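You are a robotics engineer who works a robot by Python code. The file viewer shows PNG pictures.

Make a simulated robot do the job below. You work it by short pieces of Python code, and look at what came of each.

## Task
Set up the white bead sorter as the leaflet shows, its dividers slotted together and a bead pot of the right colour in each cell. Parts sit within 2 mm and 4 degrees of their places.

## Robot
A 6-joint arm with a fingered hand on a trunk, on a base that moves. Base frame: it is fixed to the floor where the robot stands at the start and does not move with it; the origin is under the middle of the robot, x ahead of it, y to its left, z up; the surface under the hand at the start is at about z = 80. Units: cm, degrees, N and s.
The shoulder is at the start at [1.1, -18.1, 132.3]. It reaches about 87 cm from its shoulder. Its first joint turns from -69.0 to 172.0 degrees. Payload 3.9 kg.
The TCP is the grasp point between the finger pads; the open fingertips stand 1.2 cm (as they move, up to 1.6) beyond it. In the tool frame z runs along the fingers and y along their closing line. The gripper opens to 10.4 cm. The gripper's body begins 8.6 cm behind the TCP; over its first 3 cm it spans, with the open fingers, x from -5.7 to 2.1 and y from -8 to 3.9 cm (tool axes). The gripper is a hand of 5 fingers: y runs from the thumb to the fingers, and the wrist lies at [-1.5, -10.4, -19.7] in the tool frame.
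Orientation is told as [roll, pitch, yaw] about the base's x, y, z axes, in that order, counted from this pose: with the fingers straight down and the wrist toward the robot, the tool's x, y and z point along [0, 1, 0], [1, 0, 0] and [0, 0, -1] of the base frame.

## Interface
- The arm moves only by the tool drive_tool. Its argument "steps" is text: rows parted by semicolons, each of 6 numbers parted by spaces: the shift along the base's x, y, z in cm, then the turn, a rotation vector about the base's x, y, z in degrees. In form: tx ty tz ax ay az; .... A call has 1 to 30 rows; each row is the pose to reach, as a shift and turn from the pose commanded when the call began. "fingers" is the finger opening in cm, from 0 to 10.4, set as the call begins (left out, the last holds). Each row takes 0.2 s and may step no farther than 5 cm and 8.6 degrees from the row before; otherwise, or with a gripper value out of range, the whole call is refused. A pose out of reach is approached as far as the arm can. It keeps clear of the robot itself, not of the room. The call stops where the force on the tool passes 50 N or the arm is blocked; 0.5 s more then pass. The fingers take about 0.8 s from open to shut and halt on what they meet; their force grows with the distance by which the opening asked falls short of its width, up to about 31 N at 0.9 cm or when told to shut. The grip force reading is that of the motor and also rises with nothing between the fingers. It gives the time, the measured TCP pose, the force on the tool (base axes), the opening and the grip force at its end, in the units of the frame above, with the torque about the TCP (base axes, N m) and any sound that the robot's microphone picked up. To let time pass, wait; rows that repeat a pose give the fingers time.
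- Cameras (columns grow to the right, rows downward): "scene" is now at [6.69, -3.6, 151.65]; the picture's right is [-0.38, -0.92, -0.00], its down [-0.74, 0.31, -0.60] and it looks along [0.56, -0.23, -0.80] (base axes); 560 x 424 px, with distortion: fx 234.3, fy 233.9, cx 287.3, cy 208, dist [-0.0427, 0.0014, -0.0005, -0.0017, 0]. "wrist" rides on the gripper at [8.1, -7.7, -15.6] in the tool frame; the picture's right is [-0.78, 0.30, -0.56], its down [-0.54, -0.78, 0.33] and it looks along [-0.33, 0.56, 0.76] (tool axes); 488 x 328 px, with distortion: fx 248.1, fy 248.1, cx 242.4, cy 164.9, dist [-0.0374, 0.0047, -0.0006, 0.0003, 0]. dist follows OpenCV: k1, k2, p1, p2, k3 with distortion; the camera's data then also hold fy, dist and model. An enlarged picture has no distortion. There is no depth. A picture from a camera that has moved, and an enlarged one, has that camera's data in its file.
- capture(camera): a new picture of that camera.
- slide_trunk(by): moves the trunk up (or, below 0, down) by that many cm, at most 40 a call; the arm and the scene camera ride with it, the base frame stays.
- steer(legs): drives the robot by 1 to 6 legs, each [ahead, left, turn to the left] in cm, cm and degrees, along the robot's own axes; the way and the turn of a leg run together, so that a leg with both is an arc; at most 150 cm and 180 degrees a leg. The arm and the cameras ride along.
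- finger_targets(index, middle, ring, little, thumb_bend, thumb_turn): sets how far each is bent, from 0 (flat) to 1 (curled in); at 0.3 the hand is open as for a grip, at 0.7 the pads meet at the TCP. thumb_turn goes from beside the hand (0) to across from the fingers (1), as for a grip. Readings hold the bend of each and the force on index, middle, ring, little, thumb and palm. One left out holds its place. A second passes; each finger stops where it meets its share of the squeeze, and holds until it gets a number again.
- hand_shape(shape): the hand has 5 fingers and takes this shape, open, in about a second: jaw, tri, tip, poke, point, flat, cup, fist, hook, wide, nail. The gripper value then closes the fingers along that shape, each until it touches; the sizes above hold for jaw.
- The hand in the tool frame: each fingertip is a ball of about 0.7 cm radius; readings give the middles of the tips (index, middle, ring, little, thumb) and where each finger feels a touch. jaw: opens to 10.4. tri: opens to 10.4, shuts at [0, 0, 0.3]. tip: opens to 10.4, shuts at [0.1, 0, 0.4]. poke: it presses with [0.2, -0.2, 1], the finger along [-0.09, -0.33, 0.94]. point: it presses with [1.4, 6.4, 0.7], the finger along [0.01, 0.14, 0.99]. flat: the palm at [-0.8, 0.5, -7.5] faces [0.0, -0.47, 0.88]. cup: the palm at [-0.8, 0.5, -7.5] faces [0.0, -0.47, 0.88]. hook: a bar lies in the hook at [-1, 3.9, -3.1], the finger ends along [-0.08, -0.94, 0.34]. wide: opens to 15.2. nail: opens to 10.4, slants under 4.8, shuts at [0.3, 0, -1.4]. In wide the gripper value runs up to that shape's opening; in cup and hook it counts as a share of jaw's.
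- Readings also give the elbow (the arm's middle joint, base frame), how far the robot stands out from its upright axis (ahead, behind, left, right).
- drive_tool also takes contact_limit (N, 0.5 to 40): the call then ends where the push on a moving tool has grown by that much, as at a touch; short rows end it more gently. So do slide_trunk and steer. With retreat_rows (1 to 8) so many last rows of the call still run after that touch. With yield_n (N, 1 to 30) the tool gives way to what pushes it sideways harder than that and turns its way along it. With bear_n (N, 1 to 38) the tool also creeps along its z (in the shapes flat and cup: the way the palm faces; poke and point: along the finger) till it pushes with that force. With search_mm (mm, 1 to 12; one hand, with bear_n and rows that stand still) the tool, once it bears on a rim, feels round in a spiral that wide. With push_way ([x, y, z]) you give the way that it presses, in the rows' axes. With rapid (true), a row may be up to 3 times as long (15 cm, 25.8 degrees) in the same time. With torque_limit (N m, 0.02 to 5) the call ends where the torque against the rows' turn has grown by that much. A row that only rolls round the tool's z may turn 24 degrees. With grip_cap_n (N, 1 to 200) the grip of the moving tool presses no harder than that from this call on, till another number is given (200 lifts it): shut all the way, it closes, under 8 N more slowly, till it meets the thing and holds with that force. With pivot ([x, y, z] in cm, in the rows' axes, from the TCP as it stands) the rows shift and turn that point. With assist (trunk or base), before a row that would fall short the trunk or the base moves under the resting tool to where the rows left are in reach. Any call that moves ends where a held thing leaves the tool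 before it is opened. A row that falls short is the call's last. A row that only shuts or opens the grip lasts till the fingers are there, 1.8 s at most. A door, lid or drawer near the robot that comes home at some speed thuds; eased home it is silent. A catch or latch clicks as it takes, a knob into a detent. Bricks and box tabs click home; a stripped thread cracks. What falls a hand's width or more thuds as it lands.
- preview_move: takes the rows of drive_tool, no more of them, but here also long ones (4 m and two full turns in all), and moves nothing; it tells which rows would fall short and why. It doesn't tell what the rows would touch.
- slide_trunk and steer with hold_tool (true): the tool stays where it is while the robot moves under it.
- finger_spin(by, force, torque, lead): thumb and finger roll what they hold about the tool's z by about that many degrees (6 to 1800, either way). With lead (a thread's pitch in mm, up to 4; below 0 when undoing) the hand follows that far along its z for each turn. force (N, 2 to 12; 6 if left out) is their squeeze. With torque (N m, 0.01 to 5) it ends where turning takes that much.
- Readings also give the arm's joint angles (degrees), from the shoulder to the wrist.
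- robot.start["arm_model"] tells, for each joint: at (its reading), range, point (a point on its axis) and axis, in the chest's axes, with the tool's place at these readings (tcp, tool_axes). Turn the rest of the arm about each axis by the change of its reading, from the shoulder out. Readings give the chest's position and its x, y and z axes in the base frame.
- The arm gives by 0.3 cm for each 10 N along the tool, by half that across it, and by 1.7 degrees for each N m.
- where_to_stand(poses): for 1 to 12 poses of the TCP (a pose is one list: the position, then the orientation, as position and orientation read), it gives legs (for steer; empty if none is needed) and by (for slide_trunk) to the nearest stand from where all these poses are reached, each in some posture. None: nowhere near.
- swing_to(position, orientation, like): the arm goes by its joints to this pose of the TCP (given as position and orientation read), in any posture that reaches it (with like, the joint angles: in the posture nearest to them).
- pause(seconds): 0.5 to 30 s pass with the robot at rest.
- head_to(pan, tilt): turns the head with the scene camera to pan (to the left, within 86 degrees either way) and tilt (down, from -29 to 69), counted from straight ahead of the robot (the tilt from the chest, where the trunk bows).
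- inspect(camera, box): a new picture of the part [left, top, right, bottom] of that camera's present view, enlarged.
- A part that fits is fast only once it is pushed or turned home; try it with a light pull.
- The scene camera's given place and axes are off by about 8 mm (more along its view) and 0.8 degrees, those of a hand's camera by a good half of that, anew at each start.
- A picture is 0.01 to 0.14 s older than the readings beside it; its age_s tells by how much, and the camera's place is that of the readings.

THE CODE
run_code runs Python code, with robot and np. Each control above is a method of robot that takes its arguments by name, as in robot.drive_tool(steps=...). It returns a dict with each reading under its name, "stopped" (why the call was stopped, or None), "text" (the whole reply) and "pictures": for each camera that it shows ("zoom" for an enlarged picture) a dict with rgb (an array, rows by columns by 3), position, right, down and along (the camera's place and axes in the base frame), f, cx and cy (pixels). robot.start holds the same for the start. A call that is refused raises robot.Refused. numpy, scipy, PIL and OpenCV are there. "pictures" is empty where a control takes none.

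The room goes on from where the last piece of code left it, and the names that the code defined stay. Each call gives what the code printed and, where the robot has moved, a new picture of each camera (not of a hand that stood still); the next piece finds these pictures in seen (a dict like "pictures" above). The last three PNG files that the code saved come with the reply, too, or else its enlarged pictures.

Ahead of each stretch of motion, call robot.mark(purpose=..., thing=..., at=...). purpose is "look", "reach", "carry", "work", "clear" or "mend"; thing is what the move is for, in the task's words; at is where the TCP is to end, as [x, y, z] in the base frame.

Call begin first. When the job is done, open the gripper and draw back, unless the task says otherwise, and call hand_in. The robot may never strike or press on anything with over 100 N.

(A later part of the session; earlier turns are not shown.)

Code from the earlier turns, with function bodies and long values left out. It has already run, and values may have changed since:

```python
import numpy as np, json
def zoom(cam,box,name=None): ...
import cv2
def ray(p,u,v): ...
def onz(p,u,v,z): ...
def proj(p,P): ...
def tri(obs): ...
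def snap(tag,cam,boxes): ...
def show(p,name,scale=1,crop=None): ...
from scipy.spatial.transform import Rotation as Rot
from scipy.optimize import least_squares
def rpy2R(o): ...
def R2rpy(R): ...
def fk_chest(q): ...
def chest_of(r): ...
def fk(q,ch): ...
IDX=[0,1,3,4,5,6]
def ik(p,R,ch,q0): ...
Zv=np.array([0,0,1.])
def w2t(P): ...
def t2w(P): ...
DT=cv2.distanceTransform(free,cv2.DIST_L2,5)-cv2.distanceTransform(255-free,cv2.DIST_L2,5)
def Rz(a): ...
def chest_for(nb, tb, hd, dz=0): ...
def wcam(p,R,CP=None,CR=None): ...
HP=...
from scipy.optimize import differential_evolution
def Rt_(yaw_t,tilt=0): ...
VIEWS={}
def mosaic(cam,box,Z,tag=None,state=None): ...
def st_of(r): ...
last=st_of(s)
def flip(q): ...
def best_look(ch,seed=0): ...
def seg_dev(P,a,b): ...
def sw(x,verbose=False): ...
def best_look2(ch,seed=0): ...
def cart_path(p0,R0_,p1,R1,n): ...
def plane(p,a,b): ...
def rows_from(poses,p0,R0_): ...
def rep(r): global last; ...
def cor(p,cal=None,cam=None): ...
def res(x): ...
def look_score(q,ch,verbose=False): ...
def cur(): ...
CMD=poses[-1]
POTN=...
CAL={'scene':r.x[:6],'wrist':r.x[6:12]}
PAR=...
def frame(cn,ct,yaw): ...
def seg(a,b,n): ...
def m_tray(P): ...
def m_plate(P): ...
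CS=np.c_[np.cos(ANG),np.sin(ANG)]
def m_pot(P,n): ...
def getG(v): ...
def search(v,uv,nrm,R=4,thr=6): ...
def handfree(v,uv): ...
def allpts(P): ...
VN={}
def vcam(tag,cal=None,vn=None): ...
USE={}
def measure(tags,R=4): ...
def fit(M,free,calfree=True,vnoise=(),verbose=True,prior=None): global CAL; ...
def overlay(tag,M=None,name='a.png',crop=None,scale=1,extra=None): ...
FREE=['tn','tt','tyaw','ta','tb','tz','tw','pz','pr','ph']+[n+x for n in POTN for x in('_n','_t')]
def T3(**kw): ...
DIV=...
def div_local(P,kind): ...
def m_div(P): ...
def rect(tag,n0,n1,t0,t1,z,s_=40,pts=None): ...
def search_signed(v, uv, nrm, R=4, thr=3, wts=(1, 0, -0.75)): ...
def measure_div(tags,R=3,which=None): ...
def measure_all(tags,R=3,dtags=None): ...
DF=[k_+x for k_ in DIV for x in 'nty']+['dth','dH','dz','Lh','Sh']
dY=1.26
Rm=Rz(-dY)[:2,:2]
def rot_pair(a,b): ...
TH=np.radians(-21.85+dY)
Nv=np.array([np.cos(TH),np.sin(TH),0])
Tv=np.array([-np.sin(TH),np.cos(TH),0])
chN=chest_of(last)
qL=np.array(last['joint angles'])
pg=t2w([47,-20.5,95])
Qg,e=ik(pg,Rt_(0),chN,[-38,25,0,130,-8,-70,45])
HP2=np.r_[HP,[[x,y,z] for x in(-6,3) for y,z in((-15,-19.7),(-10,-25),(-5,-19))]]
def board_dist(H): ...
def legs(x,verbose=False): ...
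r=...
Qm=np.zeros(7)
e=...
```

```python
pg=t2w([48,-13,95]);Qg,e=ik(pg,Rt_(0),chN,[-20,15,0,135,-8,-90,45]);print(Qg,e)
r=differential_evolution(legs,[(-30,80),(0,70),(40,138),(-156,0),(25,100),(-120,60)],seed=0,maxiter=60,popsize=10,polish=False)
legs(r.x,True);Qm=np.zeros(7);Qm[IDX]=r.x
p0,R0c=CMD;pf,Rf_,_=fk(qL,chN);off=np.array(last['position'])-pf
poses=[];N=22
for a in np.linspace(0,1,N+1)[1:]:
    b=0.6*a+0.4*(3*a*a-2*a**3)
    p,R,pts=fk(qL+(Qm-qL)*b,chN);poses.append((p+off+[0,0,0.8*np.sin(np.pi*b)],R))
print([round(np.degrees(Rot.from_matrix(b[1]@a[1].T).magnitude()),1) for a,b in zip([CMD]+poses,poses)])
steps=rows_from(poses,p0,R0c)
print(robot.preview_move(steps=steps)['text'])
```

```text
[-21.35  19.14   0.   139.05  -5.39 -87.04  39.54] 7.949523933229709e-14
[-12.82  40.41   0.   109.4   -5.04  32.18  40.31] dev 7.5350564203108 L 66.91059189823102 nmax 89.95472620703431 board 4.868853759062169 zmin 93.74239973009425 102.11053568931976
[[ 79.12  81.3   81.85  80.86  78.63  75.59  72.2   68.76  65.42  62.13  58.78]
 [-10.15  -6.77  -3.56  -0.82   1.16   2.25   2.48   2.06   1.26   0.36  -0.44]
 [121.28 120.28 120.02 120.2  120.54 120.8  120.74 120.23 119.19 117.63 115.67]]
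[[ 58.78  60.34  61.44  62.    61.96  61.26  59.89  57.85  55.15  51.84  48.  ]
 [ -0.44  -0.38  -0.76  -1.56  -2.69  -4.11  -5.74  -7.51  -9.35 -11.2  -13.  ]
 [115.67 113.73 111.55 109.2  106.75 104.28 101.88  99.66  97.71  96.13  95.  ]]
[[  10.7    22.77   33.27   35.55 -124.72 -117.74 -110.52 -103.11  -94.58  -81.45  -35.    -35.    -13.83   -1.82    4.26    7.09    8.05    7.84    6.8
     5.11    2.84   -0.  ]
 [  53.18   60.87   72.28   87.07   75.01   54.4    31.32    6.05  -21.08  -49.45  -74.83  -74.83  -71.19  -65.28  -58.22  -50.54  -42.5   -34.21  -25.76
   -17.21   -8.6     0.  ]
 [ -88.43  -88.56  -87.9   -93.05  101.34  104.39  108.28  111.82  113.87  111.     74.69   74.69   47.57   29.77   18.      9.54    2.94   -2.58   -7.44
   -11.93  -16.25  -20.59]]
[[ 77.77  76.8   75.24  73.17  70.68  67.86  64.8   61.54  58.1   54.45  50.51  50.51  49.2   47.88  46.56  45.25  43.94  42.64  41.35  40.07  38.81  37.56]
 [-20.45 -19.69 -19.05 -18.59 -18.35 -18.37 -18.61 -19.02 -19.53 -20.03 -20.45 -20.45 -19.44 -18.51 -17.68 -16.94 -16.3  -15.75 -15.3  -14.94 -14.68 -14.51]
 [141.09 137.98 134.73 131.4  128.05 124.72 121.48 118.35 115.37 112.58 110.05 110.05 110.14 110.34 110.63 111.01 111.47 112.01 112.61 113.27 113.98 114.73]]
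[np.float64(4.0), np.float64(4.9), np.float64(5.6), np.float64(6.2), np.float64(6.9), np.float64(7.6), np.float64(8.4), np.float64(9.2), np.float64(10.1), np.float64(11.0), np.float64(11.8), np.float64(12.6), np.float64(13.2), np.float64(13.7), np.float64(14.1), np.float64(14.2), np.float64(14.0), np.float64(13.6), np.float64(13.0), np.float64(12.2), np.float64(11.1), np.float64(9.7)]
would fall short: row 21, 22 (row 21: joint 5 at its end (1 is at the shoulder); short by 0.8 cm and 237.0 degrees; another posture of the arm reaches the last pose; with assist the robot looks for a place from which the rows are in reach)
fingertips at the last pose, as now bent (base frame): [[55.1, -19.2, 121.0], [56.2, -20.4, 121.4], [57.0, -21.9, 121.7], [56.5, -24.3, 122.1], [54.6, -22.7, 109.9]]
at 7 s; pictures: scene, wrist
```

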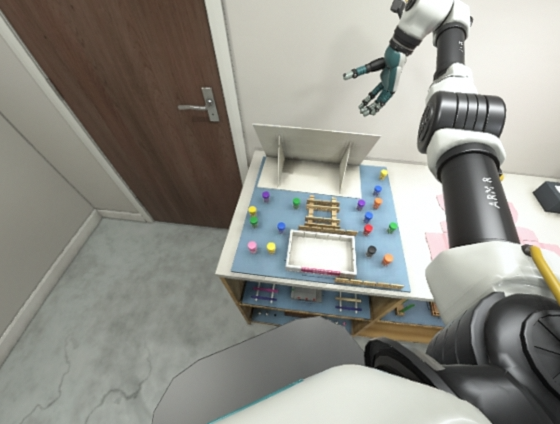

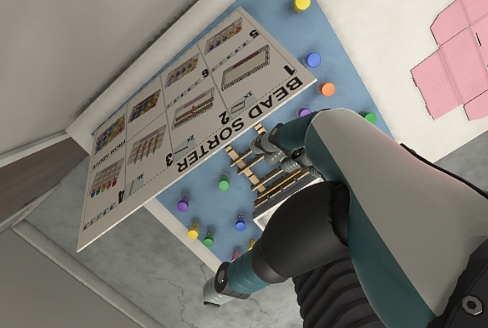

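```python
r=differential_evolution(legs,[(-30,80),(0,70),(40,138),(-110,-60),(75,100),(-60,10)],seed=0,maxiter=60,popsize=10,polish=False)
legs(r.x,True);Qm=np.zeros(7);Qm[IDX]=r.x
poses=[];N=20
for a in np.linspace(0,1,N+1)[1:]:
    b=0.6*a+0.4*(3*a*a-2*a**3)
    p,R,pts=fk(qL+(Qm-qL)*b,chN);poses.append((p+off+[0,0,0.8*np.sin(np.pi*b)],R))
print([round(float(np.degrees(Rot.from_matrix(b[1]@a[1].T).magnitude())),1) for a,b in zip([CMD]+poses,poses)])
steps=rows_from(poses,p0,R0c)
print(robot.preview_move(steps=steps)['text'])
```

```text
[ 19.71  53.46   0.   107.88 -87.49  75.99   5.98] dev 11.889442335935179 L 96.36682134164494 nmax 89.95472620703431 board 5.867691919501793 zmin 93.8998481014485 102.11053568931976
[[ 79.12  80.86  81.83  81.95  81.18  79.51  76.92  73.43  69.06  63.86  57.88]
 [-10.15 -10.19  -9.9   -9.19  -8.02  -6.4   -4.43  -2.22   0.05   2.19   4.02]
 [121.28 121.06 121.14 121.39 121.66 121.82 121.77 121.46 120.88 120.11 119.27]]
[[ 57.88  56.61  56.51  57.79  60.1   62.61  64.26  64.05  61.3   55.82  48.  ]
 [  4.02   7.33   8.13   6.69   3.64  -0.26  -4.25  -7.72 -10.33 -12.02 -13.  ]
 [119.27 123.34 127.4  130.24 130.86 128.69 123.77 116.73 108.71 101.05  95.  ]]
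[[  10.7    17.04   22.99   28.07   31.48   31.3    21.35  -17.67  -61.84  -75.26  -77.79  -77.79  -99.59 -108.33 -110.09 -106.51  -95.82  -72.95  -39.81
   -15.6    -4.13   -0.  ]
 [  53.18   54.47   57.13   61.05   66.06   71.92   78.06   81.78   77.55   68.35   57.09   57.09   42.87   23.85    3.17  -17.55  -36.48  -49.74  -50.57
   -38.48  -20.22    0.  ]
 [ -88.43  -92.92  -96.4   -99.12 -101.78 -106.3  -118.97 -159.36  156.15  143.14  141.38  141.38  121.29  111.52  104.9    97.26   84.44   60.25   25.96
     0.35  -13.18  -20.59]]
[[ 77.77  76.7   75.25  73.45  71.33  68.91  66.2   63.22  59.99  56.54  52.89  52.89  51.43  49.96  48.51  47.06  45.61  44.13  42.61  41.01  39.33  37.56]
 [-20.45 -20.87 -20.94 -20.66 -20.09 -19.27 -18.28 -17.21 -16.14 -15.14 -14.29 -14.29 -13.65 -13.26 -13.09 -13.09 -13.21 -13.42 -13.68 -13.97 -14.25 -14.51]
 [141.09 140.26 139.45 138.61 137.71 136.74 135.68 134.55 133.37 132.21 131.11 131.11 129.13 127.26 125.47 123.75 122.09 120.47 118.91 117.41 116.01 114.73]]
[3.4, 4.0, 4.3, 4.5, 4.6, 4.6, 4.6, 4.5, 4.4, 4.3, 4.4, 4.4, 4.5, 4.7, 4.8, 4.8, 4.8, 4.6, 4.3, 3.9]
every row is in reach
fingertips at the last pose, as now bent (base frame): [[53.6, -15.1, 114.0], [52.8, -13.8, 114.8], [51.6, -12.9, 115.7], [49.5, -13.2, 116.9], [58.2, -18.7, 124.1]]
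at 7 s; pictures: scene, wrist
```

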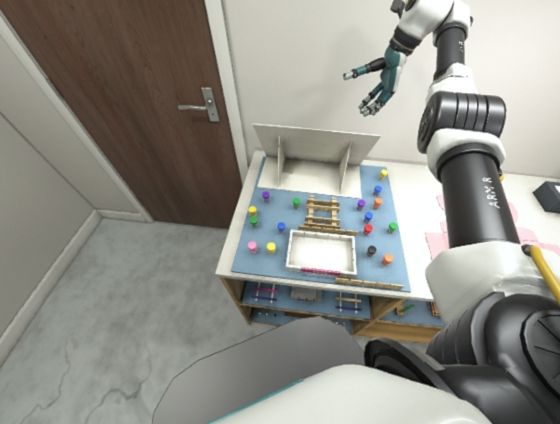

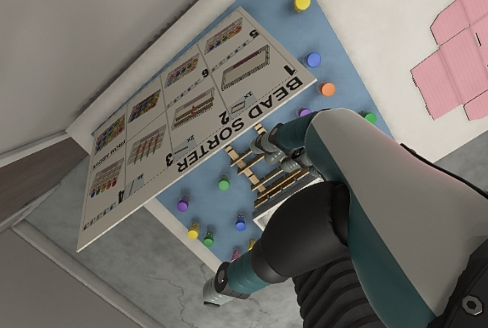

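```python
from scipy.optimize import minimize
cands=[np.array([25.36,58.34,93.54,-88.29,93.53,-29.36]),np.array([27.9,51.24,73.15,-60.23,83.95,5]),r.x]
best=None
for c_ in cands:
    rr=minimize(legs,c_,method='Powell',bounds=[(-30,80),(0,70),(40,138),(-110,-40),(75,105),(-60,25)],options=dict(maxfev=600))
    print(legs(c_),rr.fun,rr.x)
    for x_ in (c_,rr.x):
        if best is None or legs(x_)<legs(best): best=x_
legs(best,True);Qm=np.zeros(7);Qm[IDX]=best
poses=[];N=18
for a in np.linspace(0,1,N+1)[1:]:
    b=0.6*a+0.4*(3*a*a-2*a**3)
    p,R,pts=fk(qL+(Qm-qL)*b,chN);poses.append((p+off+[0,0,0.8*np.sin(np.pi*b)],R))
print([round(float(np.degrees(Rot.from_matrix(b[1]@a[1].T).magnitude())),1) for a,b in zip([CMD]+poses,poses)])
steps=rows_from(poses,p0,R0c)
print(robot.preview_move(steps=steps)['text'])
```

```text
274.8460811039663 252.6968221858472 [ 33.85  43.42  98.11 -95.46  93.53 -11.63]
291.5124921202953 247.8592661698467 [ 27.84  50.35 109.01 -92.62  83.95   3.43]
244.0919958213186 243.68552400016455 [ 19.13  53.46 107.88 -87.49  75.99   5.98]
[ 19.13  53.46   0.   107.88 -87.49  75.99   5.98] dev 11.999999836267955 L 96.26410554600257 nmax 89.95472620703431 board 5.7540638374917625 zmin 93.89984810144848 102.11053568931976
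[[ 79.12  80.85  81.81  81.92  81.14  79.46  76.86  73.36  68.98  63.76  57.76]
 [-10.15 -10.19  -9.91  -9.21  -8.04  -6.43  -4.46  -2.25   0.01   2.14   3.96]
 [121.28 121.   121.02 121.21 121.42 121.52 121.42 121.06 120.45 119.65 118.81]]
[[ 57.76  56.53  56.47  57.78  60.09  62.59  64.23  64.01  61.26  55.79  48.  ]
 [  3.96   7.29   8.11   6.69   3.64  -0.27  -4.26  -7.74 -10.35 -12.04 -13.  ]
 [118.81 122.92 127.02 129.91 130.58 128.45 123.57 116.59 108.63 101.01  95.  ]]
[[  10.7    16.94   22.78   27.73   30.95   30.46   20.05  -18.25  -60.75  -74.29  -77.03  -77.03  -98.95 -107.84 -109.69 -106.15  -95.47  -72.67  -39.73
   -15.62   -4.16   -0.  ]
 [  53.18   54.46   57.1    60.99   65.98   71.8    77.85   81.39   77.15   67.98   56.7    56.7    42.66   23.74    3.12  -17.54  -36.41  -49.6   -50.41
   -38.36  -20.17    0.  ]
 [ -88.43  -93.    -96.57  -99.42 -102.27 -107.09 -120.25 -159.94  157.22  144.04  142.02  142.02  121.73  111.72  104.92   97.15   84.24   60.04   25.89
     0.36  -13.17  -20.59]]
[[ 77.77  76.7   75.26  73.47  71.35  68.93  66.22  63.23  60.    56.54  52.88  52.88  51.4   49.93  48.47  47.01  45.56  44.09  42.57  40.99  39.32  37.56]
 [-20.45 -20.87 -20.93 -20.65 -20.08 -19.26 -18.27 -17.2  -16.13 -15.14 -14.3  -14.3  -13.66 -13.28 -13.11 -13.11 -13.23 -13.44 -13.7  -13.99 -14.26 -14.51]
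 [141.09 140.21 139.35 138.47 137.53 136.51 135.42 134.26 133.06 131.88 130.77 130.77 128.84 127.01 125.26 123.58 121.95 120.37 118.83 117.36 115.98 114.73]]
[3.8, 4.5, 4.8, 5.1, 5.1, 5.1, 5.0, 4.9, 4.8, 4.8, 4.9, 5.1, 5.2, 5.4, 5.4, 5.2, 4.9, 4.4]
every row is in reach
fingertips at the last pose, as now bent (base frame): [[53.4, -15.1, 113.5], [52.6, -13.8, 114.3], [51.4, -12.9, 115.3], [49.3, -13.2, 116.5], [58.1, -18.7, 123.6]]
at 7 s; pictures: scene, wrist
```

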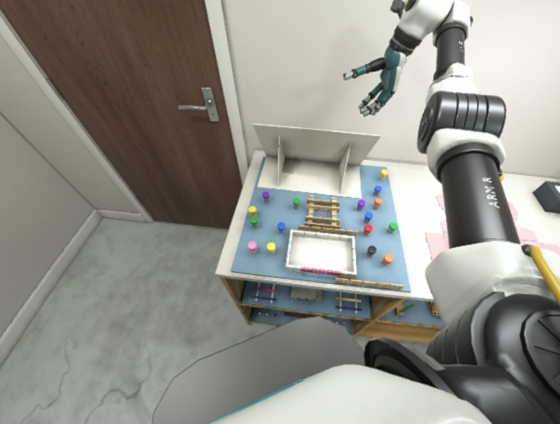

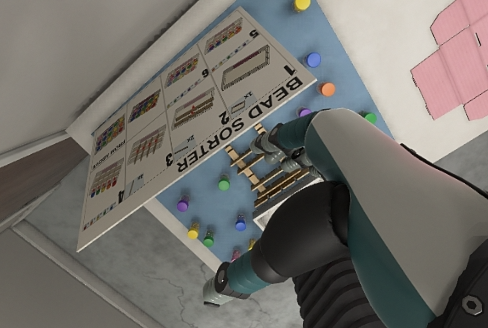

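```python
L=lambda a:[float(x) for x in a]
robot.mark(purpose='reach',thing='long divider',at=L(t2w([41.63,-20,84.3])))
r=robot.hand_shape(shape='tri');rep(r);print(r['fingertips'],r['bend'])
r=robot.drive_tool(steps=steps,fingers=2.6);rep(r);print(r['fingertips'],r['bend'])
CMD=poses[-1]
try:
    r=robot.swing_to(position=L(pg),orientation=L(R2rpy(Rt_(0))),like=L(Qg));rep(r);print(r['text'])
    CMD=(pg,Rt_(0))
except robot.Refused as e: print('refused',e)
```

```text
stopped None | t 8.1 | tcp(table) [ 79.27 -10.52 120.96] rpy [10.5, 53.4, -88.6] | F [-0.1  -0.57 -0.7 ] T [0.0, 0.01, -0.01] | w 10.23 gf 0.0 | ff [0.0, 0.1, 0.0, 0.0, 0.1, 0.0] | q [82.6, 39.5, 0.0, 25.7, -156.0, 109.3, -107.0]
[[0.74, 5.87, 0.29], [-0.89, 5.91, 0.45], [-2.66, -0.74, -5.02], [-3.68, -0.88, -5.67], [-0.05, -5.91, 0.18]] [0.31, 0.3, 0.92, 0.92, 0.3, 0.97]
stopped None | t 13.0 | tcp(table) [ 57.76   3.71 118.72] rpy [-76.9, 56.5, 142.3] | F [0.75 0.28 0.1 ] T [0.03, -0.01, 0.04] | w 2.63 gf 0.0 | ff [0.0, 0.1, 0.1, 0.1, 0.0, 0.0] | q [19.5, 53.2, 0.0, 107.6, -87.5, 76.7, 5.8]
[[0.79, 2.04, 0.34], [-0.89, 1.97, 0.37], [-2.48, -0.67, -5.61], [-3.72, -0.77, -6.1], [0.02, -2.12, 0.25]] [0.6, 0.6, 0.95, 0.96, 0.6, 1.0]
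stopped None | t 18.0 | tcp(table) [ 47.97 -13.1   95.11] rpy [0.0, 0.1, -20.5] | F [ 0.09  0.04 -0.2 ] T [-0.07, 0.0, 0.01] | w 2.63 gf 0.1 | ff [0.1, 0.1, 0.1, 0.0, 0.0, 0.0] | q [-20.5, 18.0, 0.0, 139.2, -5.9, -88.0, 38.2]
time_s: 18.0
position: [40.3, -29.13, 95.11]
orientation: [0.0, 0.1, -20.5]
ft_force: [0.1, 0.0, -0.2]
torque: [-0.07, 0.0, 0.01]
gripper_width: 2.63
gripper_force: 0.1
shape: tri
bend: [0.6, 0.6, 0.95, 0.96, 0.6, 1.0]
finger forces: [0.1, 0.1, 0.1, 0.0, 0.0, 0.0]
fingertips: [[0.79, 2.04, 0.34], [-0.89, 1.97, 0.37], [-2.48, -0.67, -5.61], [-3.72, -0.77, -6.1], [0.02, -2.12, 0.25]]
joint angles: [-20.5, 18.0, 0.0, 139.2, -5.9, -88.0, 38.2]
elbow: [2.16, -31.2, 101.83]
trunk travel left (down, up): [-42.5, 3.2]
robot x, y, heading: [5.13, -2.23, 8.0]
stands out: [35.7, 32.5, 28.4, 38.1]
chest position: [2.63, -2.94, 132.26]
chest axes: [[0.99, 0.1412, -0.0028], [-0.1412, 0.99, 0.0025], [0.0032, -0.0021, 1.0]]
head pan, tilt: [-22.6, 52.6]
at 18 s; pictures: scene, wrist
```

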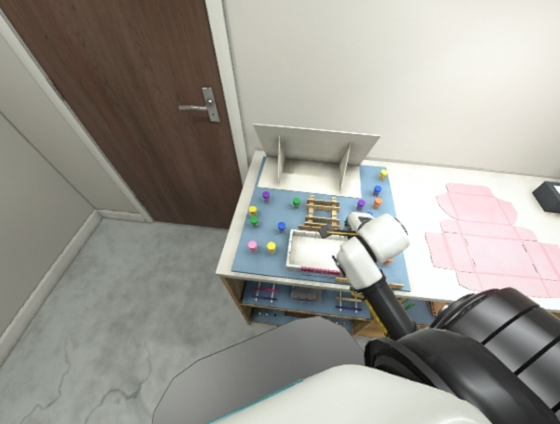

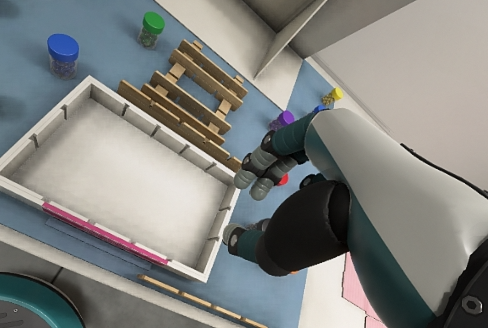

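```python
def mkDT(poly):
    free=np.full((328,488),255,np.uint8);cv2.fillPoly(free,[np.array(poly,np.int32)],0)
    return cv2.distanceTransform(free,cv2.DIST_L2,5)
DT_TRI=mkDT([(230,172),(260,138),(315,106),(345,106),(385,133),(488,176),(488,328),(368,328),(348,258),(275,282),(218,250),(218,222),(265,212),(248,202),(230,190)])
def handfree(v,uv):
    if v['cam']!='wrist': return np.ones(len(uv),bool)
    x=(uv[:,0]-v['cx'])/v['f']*248.1+242.4;y=(uv[:,1]-v['cy'])/v['f']*248.1+164.9
    return v.get('DT',DT)[np.clip(y,1,326).astype(int),np.clip(x,1,486).astype(int)]>1
v=mosaic('wrist',[0,0,350,328],3,'W3',last);v['DT']=DT_TRI
v2=mosaic('scene',[228,155,412,296],6,'S3',last)
overlay('W3',name='a.png');show(v2,'b.png')
```

```text
at 18 s; pictures: a.png, b.png
```

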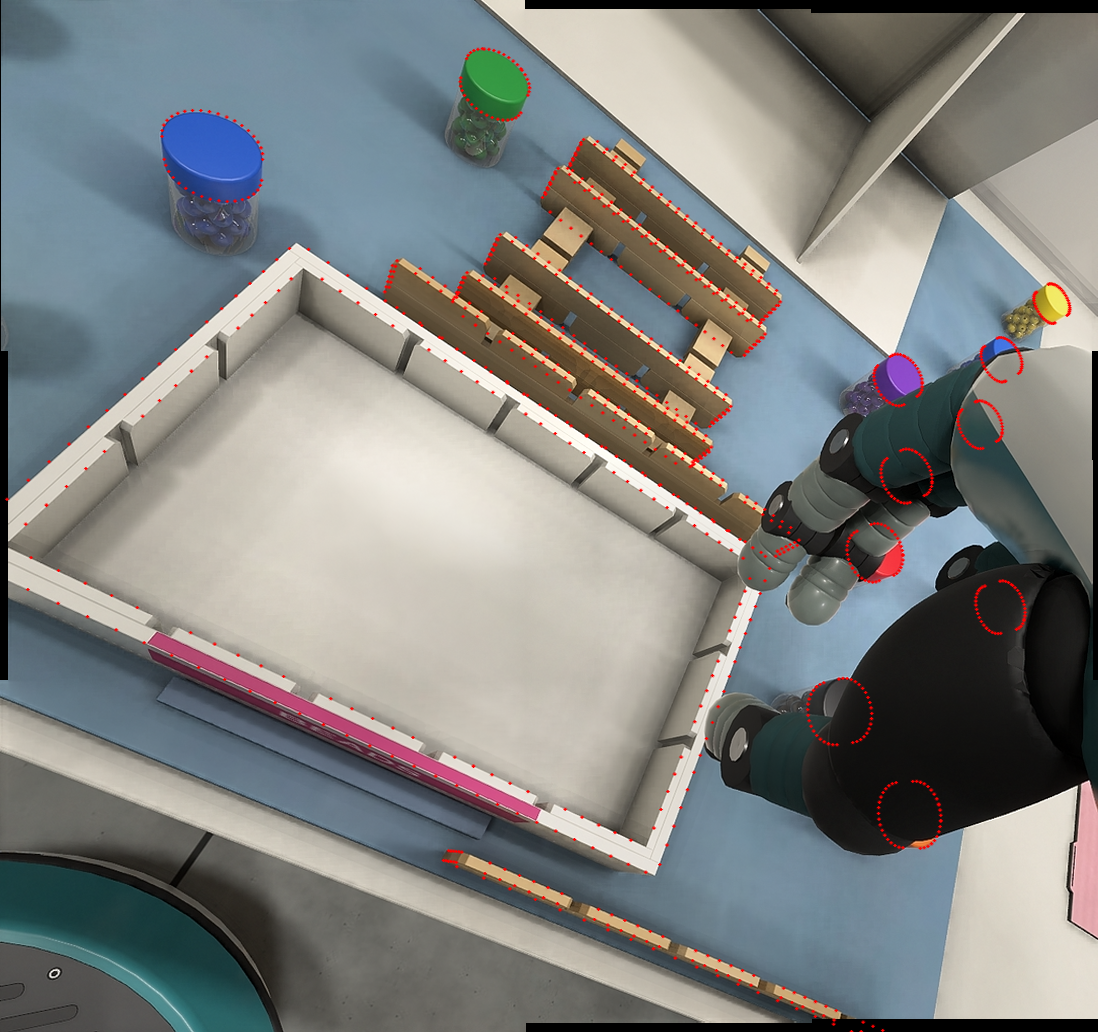

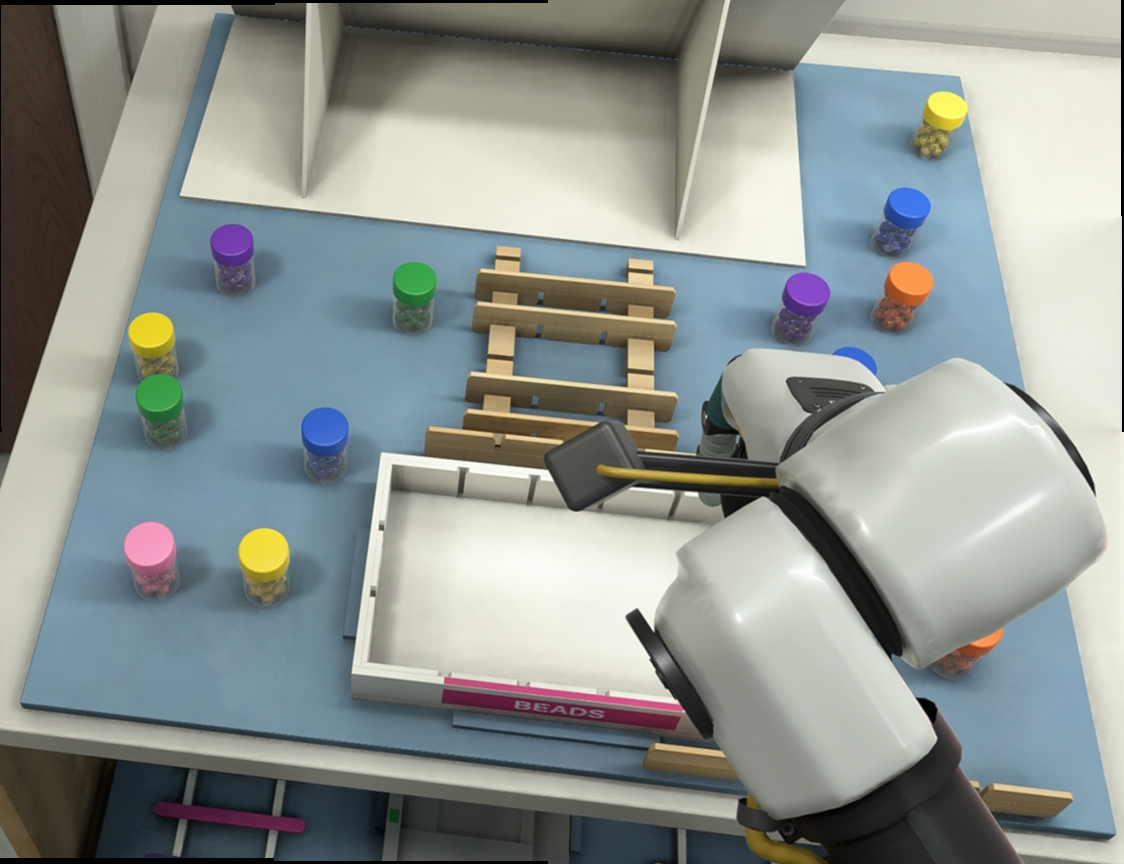

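```python
USE['W3']=lambda k:k[:2]!='bl' or k=='blueL'
TAGS=['S0','S1','S2','W0','W1','WL','W2','W3'];DT_=['S0','S2','W0','W1','W3']
for it in range(2):
    M=measure_all(TAGS,R=4 if it==0 else 3,dtags=DT_);fit(M,FREE+DF,vnoise=TAGS,verbose=it==1)
print(VN)
def state_pose(st): return np.array(st['position'],float),rpy2R(st['orientation'])
def tool_from_cam(v):
    # tool pose from the (finely given) nominal camera pose
    A=np.stack([v['right'],v['down'],v['along']],1);U,_,Vt=np.linalg.svd(A);A=U@Vt
    R=A@CAMR_.T;return np.array(v['position'])-R@CAMP_,R
Rs=[];Ps=[]
for t in ('W0','W1','WL','W3'):
    v=VIEWS[t];p,R=state_pose(v['state']);A=np.stack([v['right'],v['down'],v['along']],1)
    Rs.append(R.T@A);Ps.append(R.T@(v['position']-p));print(t,Ps[-1],np.degrees(Rot.from_matrix(Rs[-1]@Rs[0].T).as_rotvec()))
CAMP_=np.mean(Ps,0);CAMR_=Rot.from_matrix(np.array(Rs)).mean().as_matrix()
def sphere_pts(c,C,r_):
    d=C-c['position'];D=np.linalg.norm(d);d/=D;a=np.cross(d,[0,0,1.]);a/=np.linalg.norm(a);b=np.cross(d,a)
    rr=r_*np.sqrt(1-(r_/D)**2);return C-d*r_*r_/D+rr*(CS[:,:1]*a+CS[:,1:]*b)
v=mosaic('wrist',[210,150,292,260],6,'W3t',last);VN['W3t']=VN['W3']*0
p,R=state_pose(last);c=vcam('W3t')
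X=np.concatenate([w2t(sphere_pts(c,p+R@np.array(last['fingertips'][i]),0.7)) for i in (0,1,4)])
overlay('W3t',name='a.png',extra=X,scale=1.6)
```

```text
med|e| {'S0': 0.15, 'S1': 0.13, 'S2': 0.14, 'W0': 0.1, 'W1': 0.11, 'W2': 0.21, 'W3': 0.11, 'WL': 0.21}
{'tn': (np.float64(49.97), 0.06), 'tt': (np.float64(-6.99), 0.08), 'tyaw': (np.float64(0.0), 0.09), 'ta': (np.float64(10.66), 0.02), 'tb': (np.float64(6.68), 0.01), 'tz': (np.float64(84.86), 0.16), 'tw': (np.float64(0.71), 0.0), 'pz': (np.float64(85.89), 0.15), 'pr': (np.float64(1.33), 0.0), 'ph': (np.float64(1.14), 0.01), 'L1n': (np.float64(41.59), 0.07), 'L1t': (np.float64(-21.66), 0.08), 'L1y': (np.float64(0.01), 0.09), 'L2n': (np.float64(58.93), 0.06), 'L2t': (np.float64(-8.86), 0.08), 'L2y': (np.float64(0.0), 0.1), 'S1n': (np.float64(60.43), 0.06), 'S1t': (np.float64(-6.98), 0.08), 'S1y': (np.float64(-0.03), 0.12), 'S2n': (np.float64(63.12), 0.06), 'S2t': (np.float64(-6.98), 0.08), 'S2y': (np.float64(-0.02), 0.12), 'S3n': (np.float64(68.49), 0.06), 'S3t': (np.float64(-6.98), 0.09), 'S3y': (np.float64(-0.01), 0.12), 'S4n': (np.float64(71.18), 0.06), 'S4t': (np.float64(-6.98), 0.09), 'S4y': (np.float64(-0.02), 0.14), 'dth': (np.float64(0.31), 0.0), 'dH': (np.float64(2.71), 0.01), 'dz': (np.float64(84.36), 0.16), 'Lh': (np.float64(10.18), 0.02), 'Sh': (np.float64(6.19), 0.01)}
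cal {'scene': array([ 0.06, -0.58,  0.15,  0.7 , -0.24, -0.92]), 'wrist': array([ 0.41,  0.39,  0.19, -0.58, -0.51, -0.22])} sd [0.1  0.09 0.17 0.05 0.06 0.07 0.11 0.05 0.13 0.05 0.05 0.08]
{'S0': array([ 0.01, -0.01,  0.01,  0.02,  0.01,  0.  ]), 'S1': array([-0.  , -0.  ,  0.02, -0.  , -0.01, -0.  ]), 'S2': array([-0.01,  0.01, -0.02, -0.01, -0.  , -0.  ]), 'W0': array([-0.02,  0.  , -0.04, -0.  , -0.03, -0.03]), 'W1': array([-0.01, -0.01,  0.08,  0.02,  0.01, -0.01]), 'WL': array([ 0.01,  0.  ,  0.  ,  0.01,  0.01, -0.01]), 'W2': array([ 0.  ,  0.  , -0.02,  0.  ,  0.02, -0.02]), 'W3': array([ 0.02,  0.01, -0.02, -0.03, -0.02,  0.06])}
W0 [  8.27  -7.68 -15.56] [ 0.  0. -0.]
W1 [  8.29  -7.77 -15.68] [ 0.16 -0.08 -0.05]
WL [  8.11  -7.81 -15.48] [0.02 0.07 0.01]
W3 [  8.26  -7.81 -15.51] [-0.03 -0.11 -0.05]
at 18 s; pictures: a.png
```

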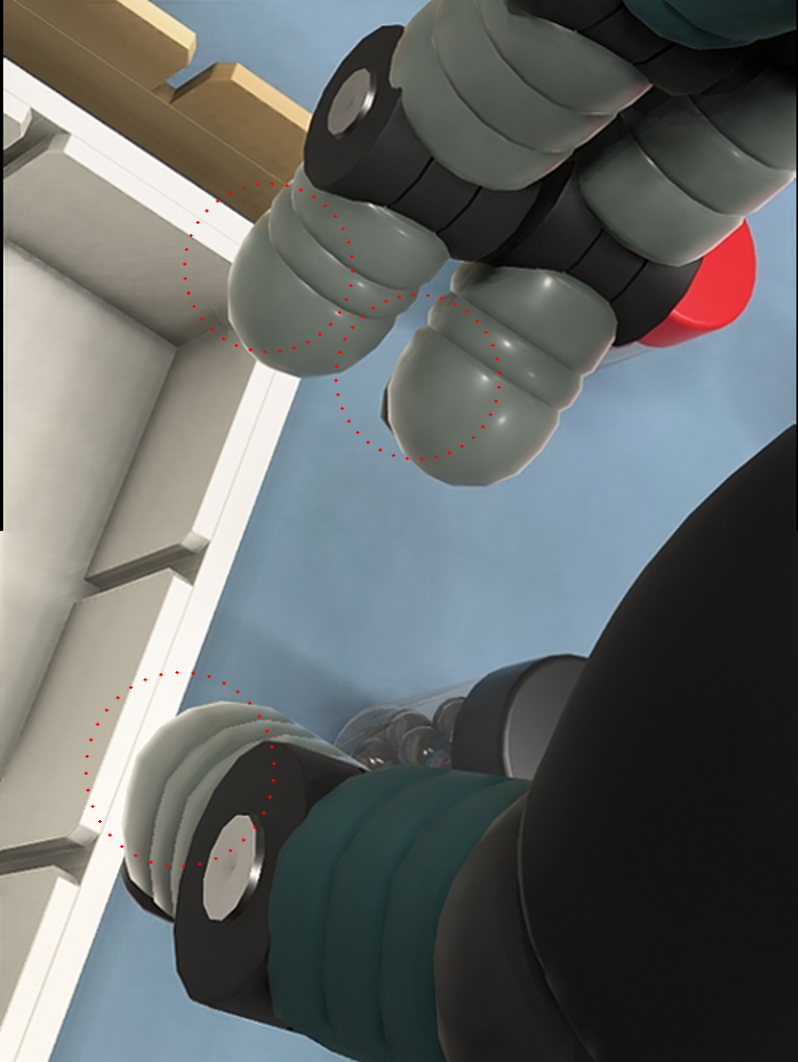

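```python
def tips_overlay(tag,crop,scale,name,idx=(0,1,2,3,4)):
    st=VIEWS[tag]['state'];p,R=state_pose(st);c=vcam(tag)
    X=np.concatenate([w2t(sphere_pts(c,p+R@np.array(st['fingertips'][i]),0.7)) for i in idx])
    overlay(tag,name=name,extra=X,scale=scale,crop=crop)
tips_overlay('S0',(510,30,770,330),3.5,'a.png');tips_overlay('W0',(700,320,1128,1100),1.5,'b.png');tips_overlay('WL',(1080,720,1585,1150),2,'c.png')
```

```text
at 18 s; pictures: a.png, b.png, c.png
```

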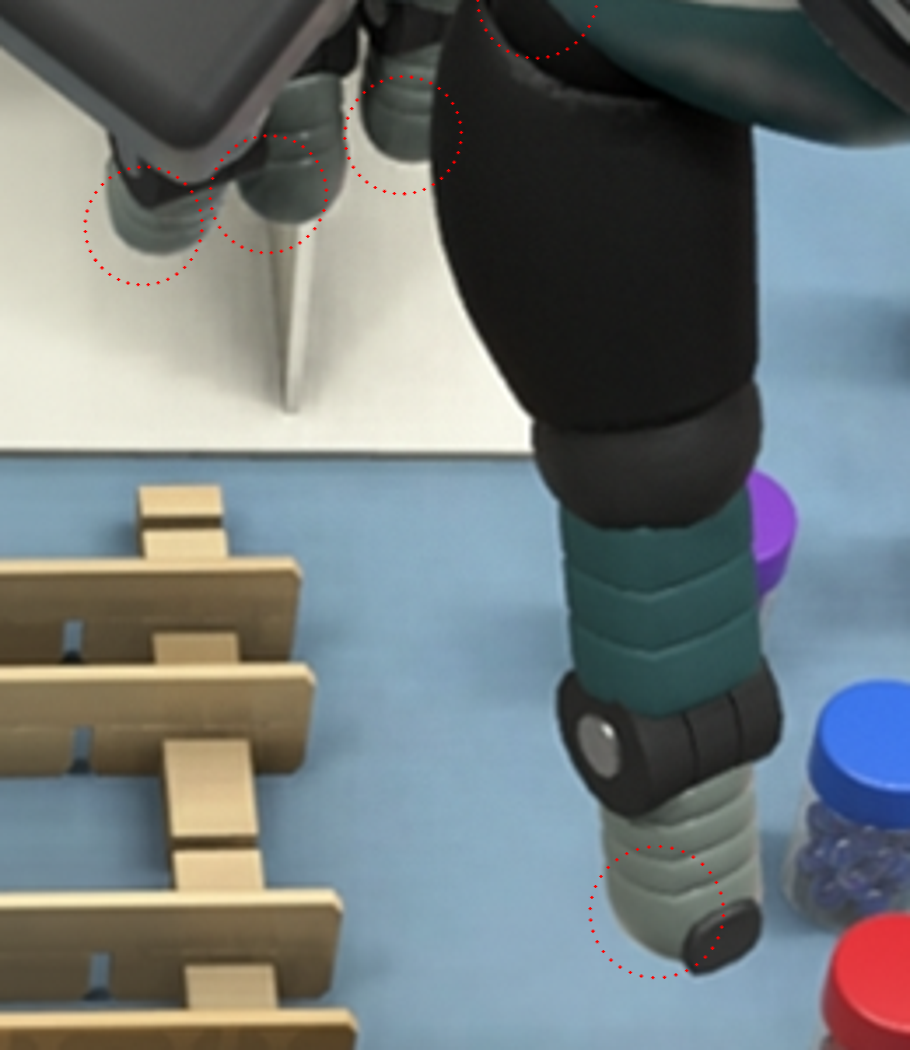

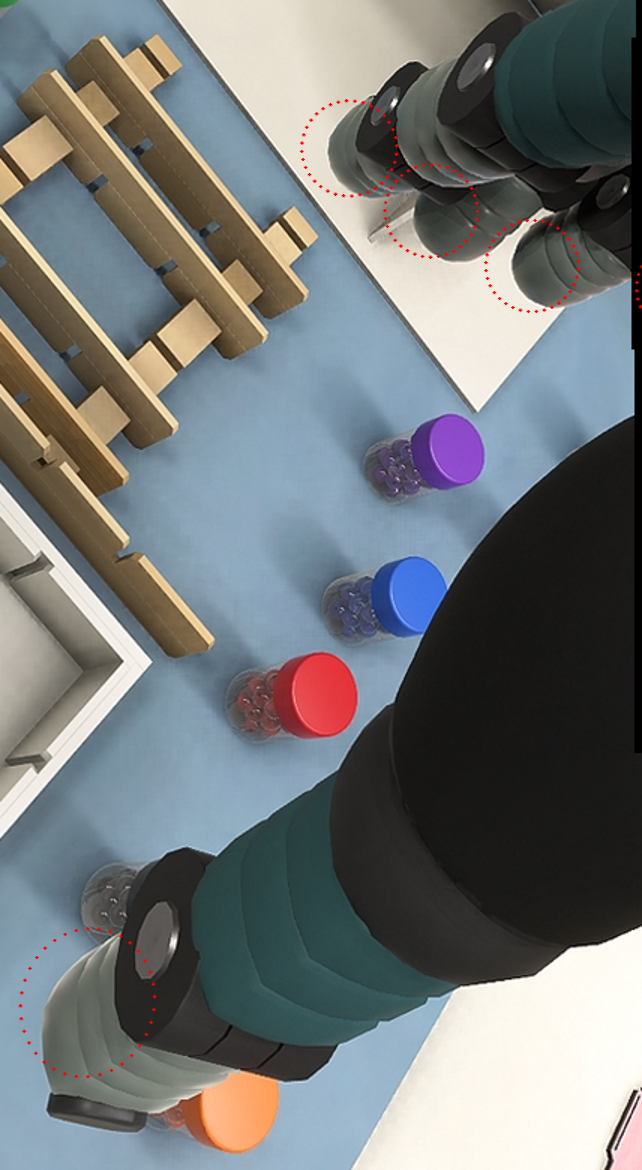

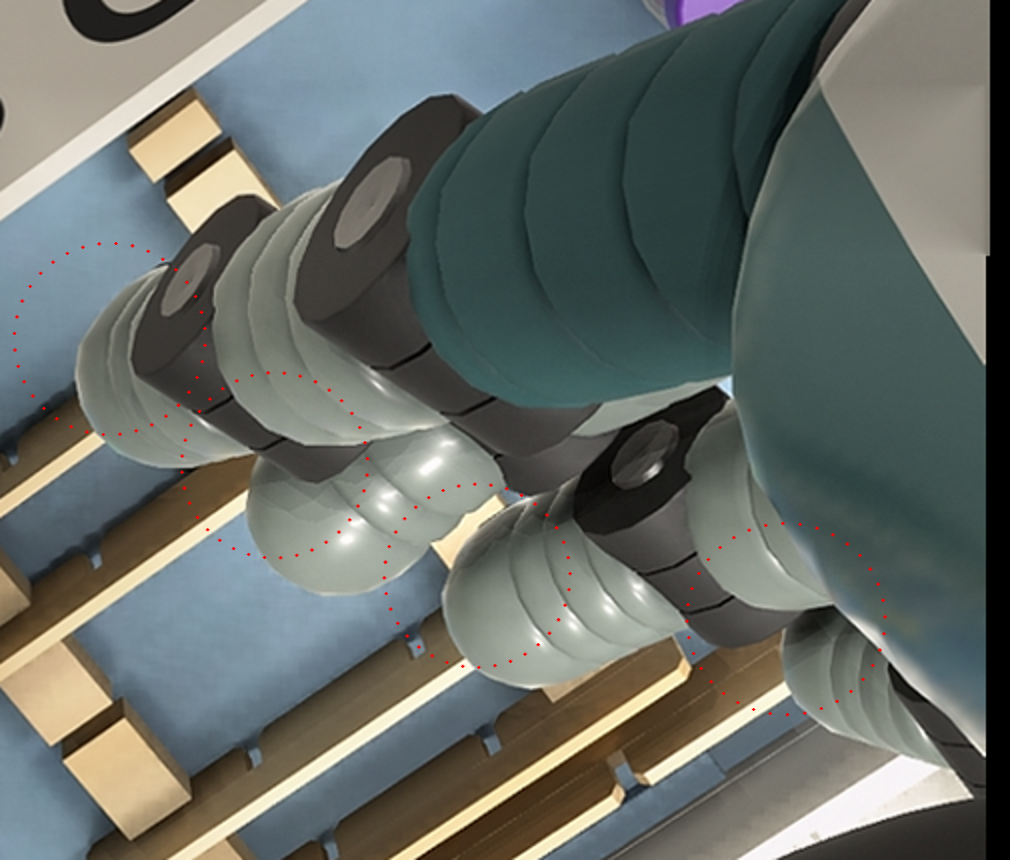

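```python
from scipy.spatial.transform import Slerp
def plan(wps,start=None,vmax=3.6,acc=0.9,vend=0.35,v0=0.5,rad=2.5,wmax=7.5):
    # wps: list of (table point, R or None); speeds in cm per row
    p0,R0_=start or CMD
    P=[w2t(p0)]+[np.array(w[0],float) for w in wps];Rs=[R0_]
    for w in wps: Rs.append(w[1] if w[1] is not None else Rs[-1])
    n=len(P);pts=[];us=[]
    def add(p,u): pts.append(p);us.append(u)
    ln=[np.linalg.norm(P[i+1]-P[i]) for i in range(n-1)]
    cut=[0]+[min(wps[i-1][2] if len(wps[i-1])>2 else rad,ln[i-1]*(0.5 if i>1 else 0.9),ln[i]*(0.5 if i<n-2 else 0.9)) for i in range(1,n-1)]+[0]
    for i in range(n-1):
        a=cut[i]/max(ln[i],1e-9);b=1-cut[i+1]/max(ln[i],1e-9)
        for f in np.linspace(a,b,30): add(P[i]+(P[i+1]-P[i])*f,i+f)
        if i<n-2:
            A=P[i]+(P[i+1]-P[i])*b;a2=cut[i+1]/max(ln[i+1],1e-9);B=P[i+1]+(P[i+2]-P[i+1])*a2
            for f in np.linspace(0,1,14)[1:-1]: add((1-f)**2*A+2*f*(1-f)*P[i+1]+f*f*B,(1-f)**2*(i+b)+2*f*(1-f)*(i+1)+f*f*(i+1+a2))
    pts=np.array(pts);us=np.clip(us,0,n-1);sl=Slerp(np.arange(n),Rot.from_matrix(np.array(Rs)));rr=sl(us)
    ds=np.linalg.norm(np.diff(pts,axis=0),axis=1);da=np.degrees((rr[1:]*rr[:-1].inv()).magnitude())
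    d=np.maximum(np.maximum(ds,da*vmax/wmax),1e-9);S=np.r_[0,np.cumsum(d)];Lt=S[-1]
    Sf=np.linspace(0,Lt,400);v=np.minimum(vmax,np.minimum(np.sqrt(v0**2+2*acc*Sf),np.sqrt(vend**2+2*acc*0.6*(Lt-Sf))))
    T=np.r_[0,np.cumsum(np.diff(Sf)/(0.5*(v[1:]+v[:-1])))];N=max(1,int(np.ceil(T[-1])))
    sk=np.interp(np.linspace(0,T[-1],N+1)[1:],T,Sf)
    pk=np.stack([np.interp(sk,S,pts[:,j]) for j in range(3)],1);Rk=sl(np.interp(sk,S,us)).as_matrix()
    return [(t2w(p),R) for p,R in zip(pk,Rk)]
def check(poses,q=None,verbose=False):
    ch=chest_of(last);q=np.array(last['joint angles'] if q is None else q,float);worst=0;Q=[]
    for p,R in poses:
        q,e=ik(p,R,ch,q);worst=max(worst,e);Q.append(q)
    Q=np.array(Q)
    if verbose: print('ik worst',round(worst,2),'min',Q.min(0),'max',Q.max(0),'maxstep',np.abs(np.diff(Q,axis=0)).max() if len(Q)>1 else 0)
    return worst,Q
def run(poses,preview=True,**kw):
    global CMD
    chunks=[poses] if len(poses)<=30 else [poses[:len(poses)//2],poses[len(poses)//2:]]
    for j,ch_ in enumerate(chunks):
        steps=rows_from(ch_,*CMD)
        if preview:
            t=robot.preview_move(steps=steps)['text']
            if not t.startswith('every row'): raise RuntimeError(t)
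        r=robot.drive_tool(steps=steps,**kw);kw.pop('fingers',None);rep(r)
        if r['stopped']:
            CMD=(np.array(r['position'],float),ch_[-1][1]);return r
        CMD=ch_[-1]
    return r
def Rx_tool(a): return Rot.from_euler('x',a,degrees=True).as_matrix()
def Ry_tool(a): return Rot.from_euler('y',a,degrees=True).as_matrix()
# tool tilt that levels thumb and finger pads (fingers are 0.1 cm lower than the thumb)
RG=Rt_(0)@Rx_tool(-2.5)
print(w2t(RG[:,1]))
G1=np.array([PAR['L1n'],-20.05,84.0])
poses=plan([([42.2,-19.6,88.2],RG,2.0),(G1+[0,0,2.2],RG,1.0),(G1,RG)],vmax=3)
print(w2t(np.array([p for p,R in poses])));check(poses,verbose=True)
print(robot.preview_move(steps=rows_from(poses,*CMD))['text'])
```

```text
[ 1.   -0.    0.04]
[[ 47.55 -13.51  94.47]
 [ 46.68 -14.5   93.45]
 [ 45.4  -15.96  91.95]
 [ 43.94 -17.62  90.24]
 [ 42.65 -19.09  88.72]
 [ 41.86 -19.85  87.09]
 [ 41.61 -20.04  85.61]
 [ 41.59 -20.05  84.57]
 [ 41.59 -20.05  84.  ]]
ik worst 0.0 min [-49.62  20.67   0.   125.59 -17.1  -84.71  41.42] max [-23.53  32.83   0.   138.65  -5.1  -50.56  64.23] maxstep 7.551087286330784
every row is in reach
fingertips at the last pose, as now bent (base frame): [[34.1, -33.4, 83.7], [33.5, -35.0, 83.7], [30.1, -35.4, 89.5], [29.6, -36.5, 90.1], [29.9, -32.7, 83.6]]
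at 18 s; pictures: scene, wrist
```

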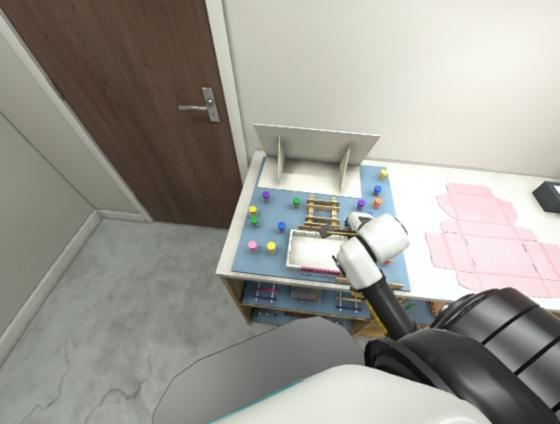

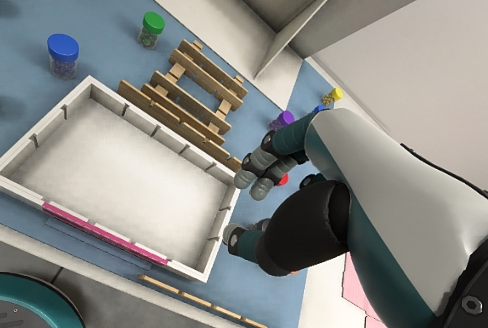

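```python
robot.mark(purpose='reach',thing='long divider',at=L(t2w(G1)))
r=run(poses,preview=False,fingers=2.0);print(r['fingertips'])
v=mosaic('wrist',[100,60,350,300],4,'W4',last);v['DT']=DT_TRI
E=allpts(PAR);X=np.concatenate([E[k_] for k_ in E if k_[:2]=='L1' or k_[0] in 'oi' and len(k_)==2])
overlay('W4',name='a.png',extra=X)
```

```text
stopped None | t 20.9 | tcp(table) [ 41.59 -20.09  84.28] rpy [0.2, -2.2, -20.5] | F [ 0.33 -0.3   0.5 ] T [0.0, -0.02, -0.02] | w 1.92 gf 0.0 | ff [0.0, 0.0, 0.1, 0.0, 0.0, 0.0] | q [-47.4, 25.7, 0.0, 126.6, -16.8, -51.6, 59.6]
[[0.81, 1.69, 0.5], [-0.94, 1.72, 0.46], [-2.48, -0.67, -5.61], [-3.65, -0.77, -6.23], [-0.05, -1.81, 0.32]]
at 21 s; pictures: scene, wrist, a.png
```

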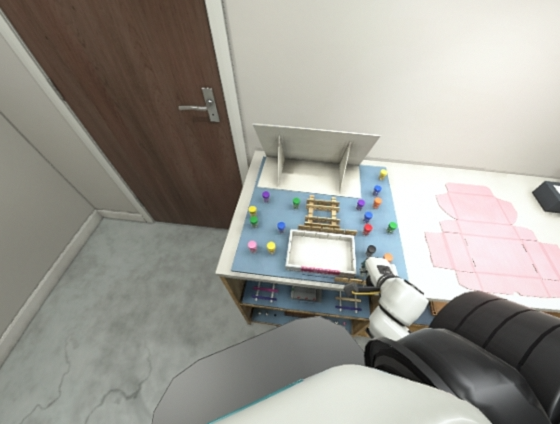

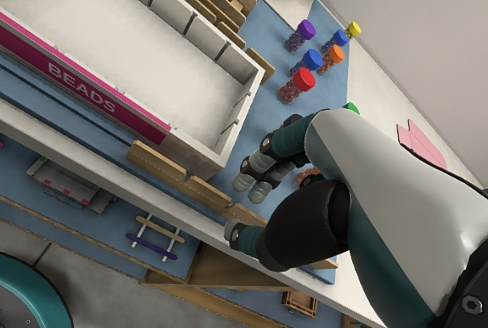

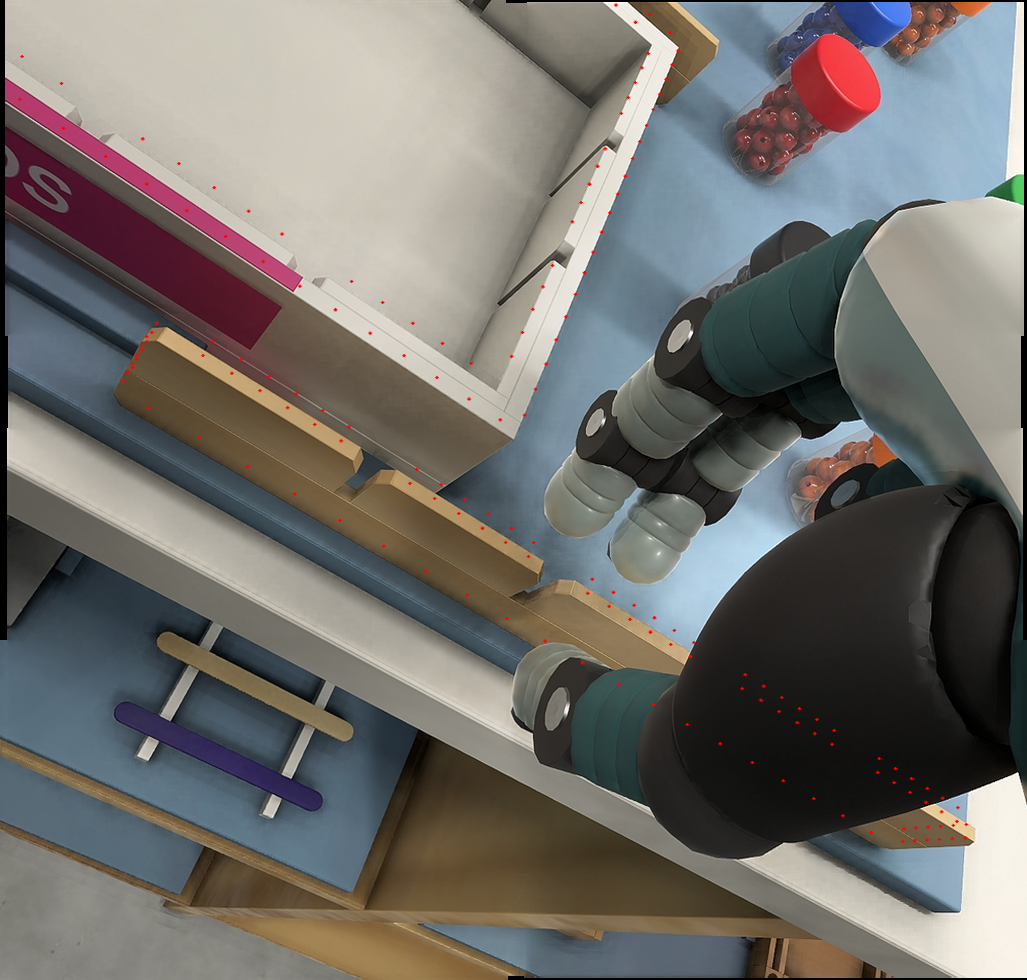

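```python
v=mosaic('wrist',[0,0,370,300],3,'W4',last);v['DT']=DT_TRI
def fitpose(tag,Rs=(12,6,3),verbose=True,div=True):
    VN.setdefault(tag,np.zeros(6))
    for R_ in Rs:
        M=measure_all([tag],R=R_,dtags=[tag] if div else []);E=allpts(PAR)
        def f(x):
            c=vcam(tag,None,{tag:x});e=np.concatenate([((proj(c,t2w(E[k_][idx]))-m)*nr).sum(1) for _,k_,idx,m,nr in M])/(R_/4)
            return np.r_[np.sign(e)*np.sqrt(np.log1p(e*e)),x/np.array([.3,.3,.3,.3,.3,.3])]
        r=least_squares(f,VN[tag]);VN[tag]=r.x
    if verbose: print(tag,'VN',r.x,'n',len(r.fun),'med',np.median(np.abs(r.fun)))
def true_tool(tag,cal=None):
    # tool pose implied by the fitted camera pose
    c=vcam(tag);A=np.stack([c['right'],c['down'],c['along']],1);k_=CAL['wrist']
    Rc=CAMR_@Rot.from_rotvec(np.radians(k_[3:])).as_matrix();Pc=CAMP_+CAMR_@k_[:3]
    R=A@Rc.T;return c['position']-R@Pc,R
p,R=tool_from_cam(v);print('from nominal cam',w2t(p),R2rpy(R))
USE['W4']=lambda k:k not in('black','orangeR2','greenR','L1.erF','L1.erB') and k[0]!='S'
fitpose('W4');p,R=true_tool('W4');print('fitted',w2t(p),R2rpy(R))
overlay('W4',name='a.png')
r=robot.capture(camera='wrist');print(r['text'])
```

```text
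from nominal cam [ 41.53 -20.09  84.21] [  0.24  -2.37 -20.43]
W4 VN [ 0.05 -0.13  0.12  0.07  0.05  0.05] n 401 med 0.3083722385052912
fitted [ 41.75 -20.1   84.21] [  0.25  -2.47 -20.45]
taken
at 21 s; pictures: a.png
```

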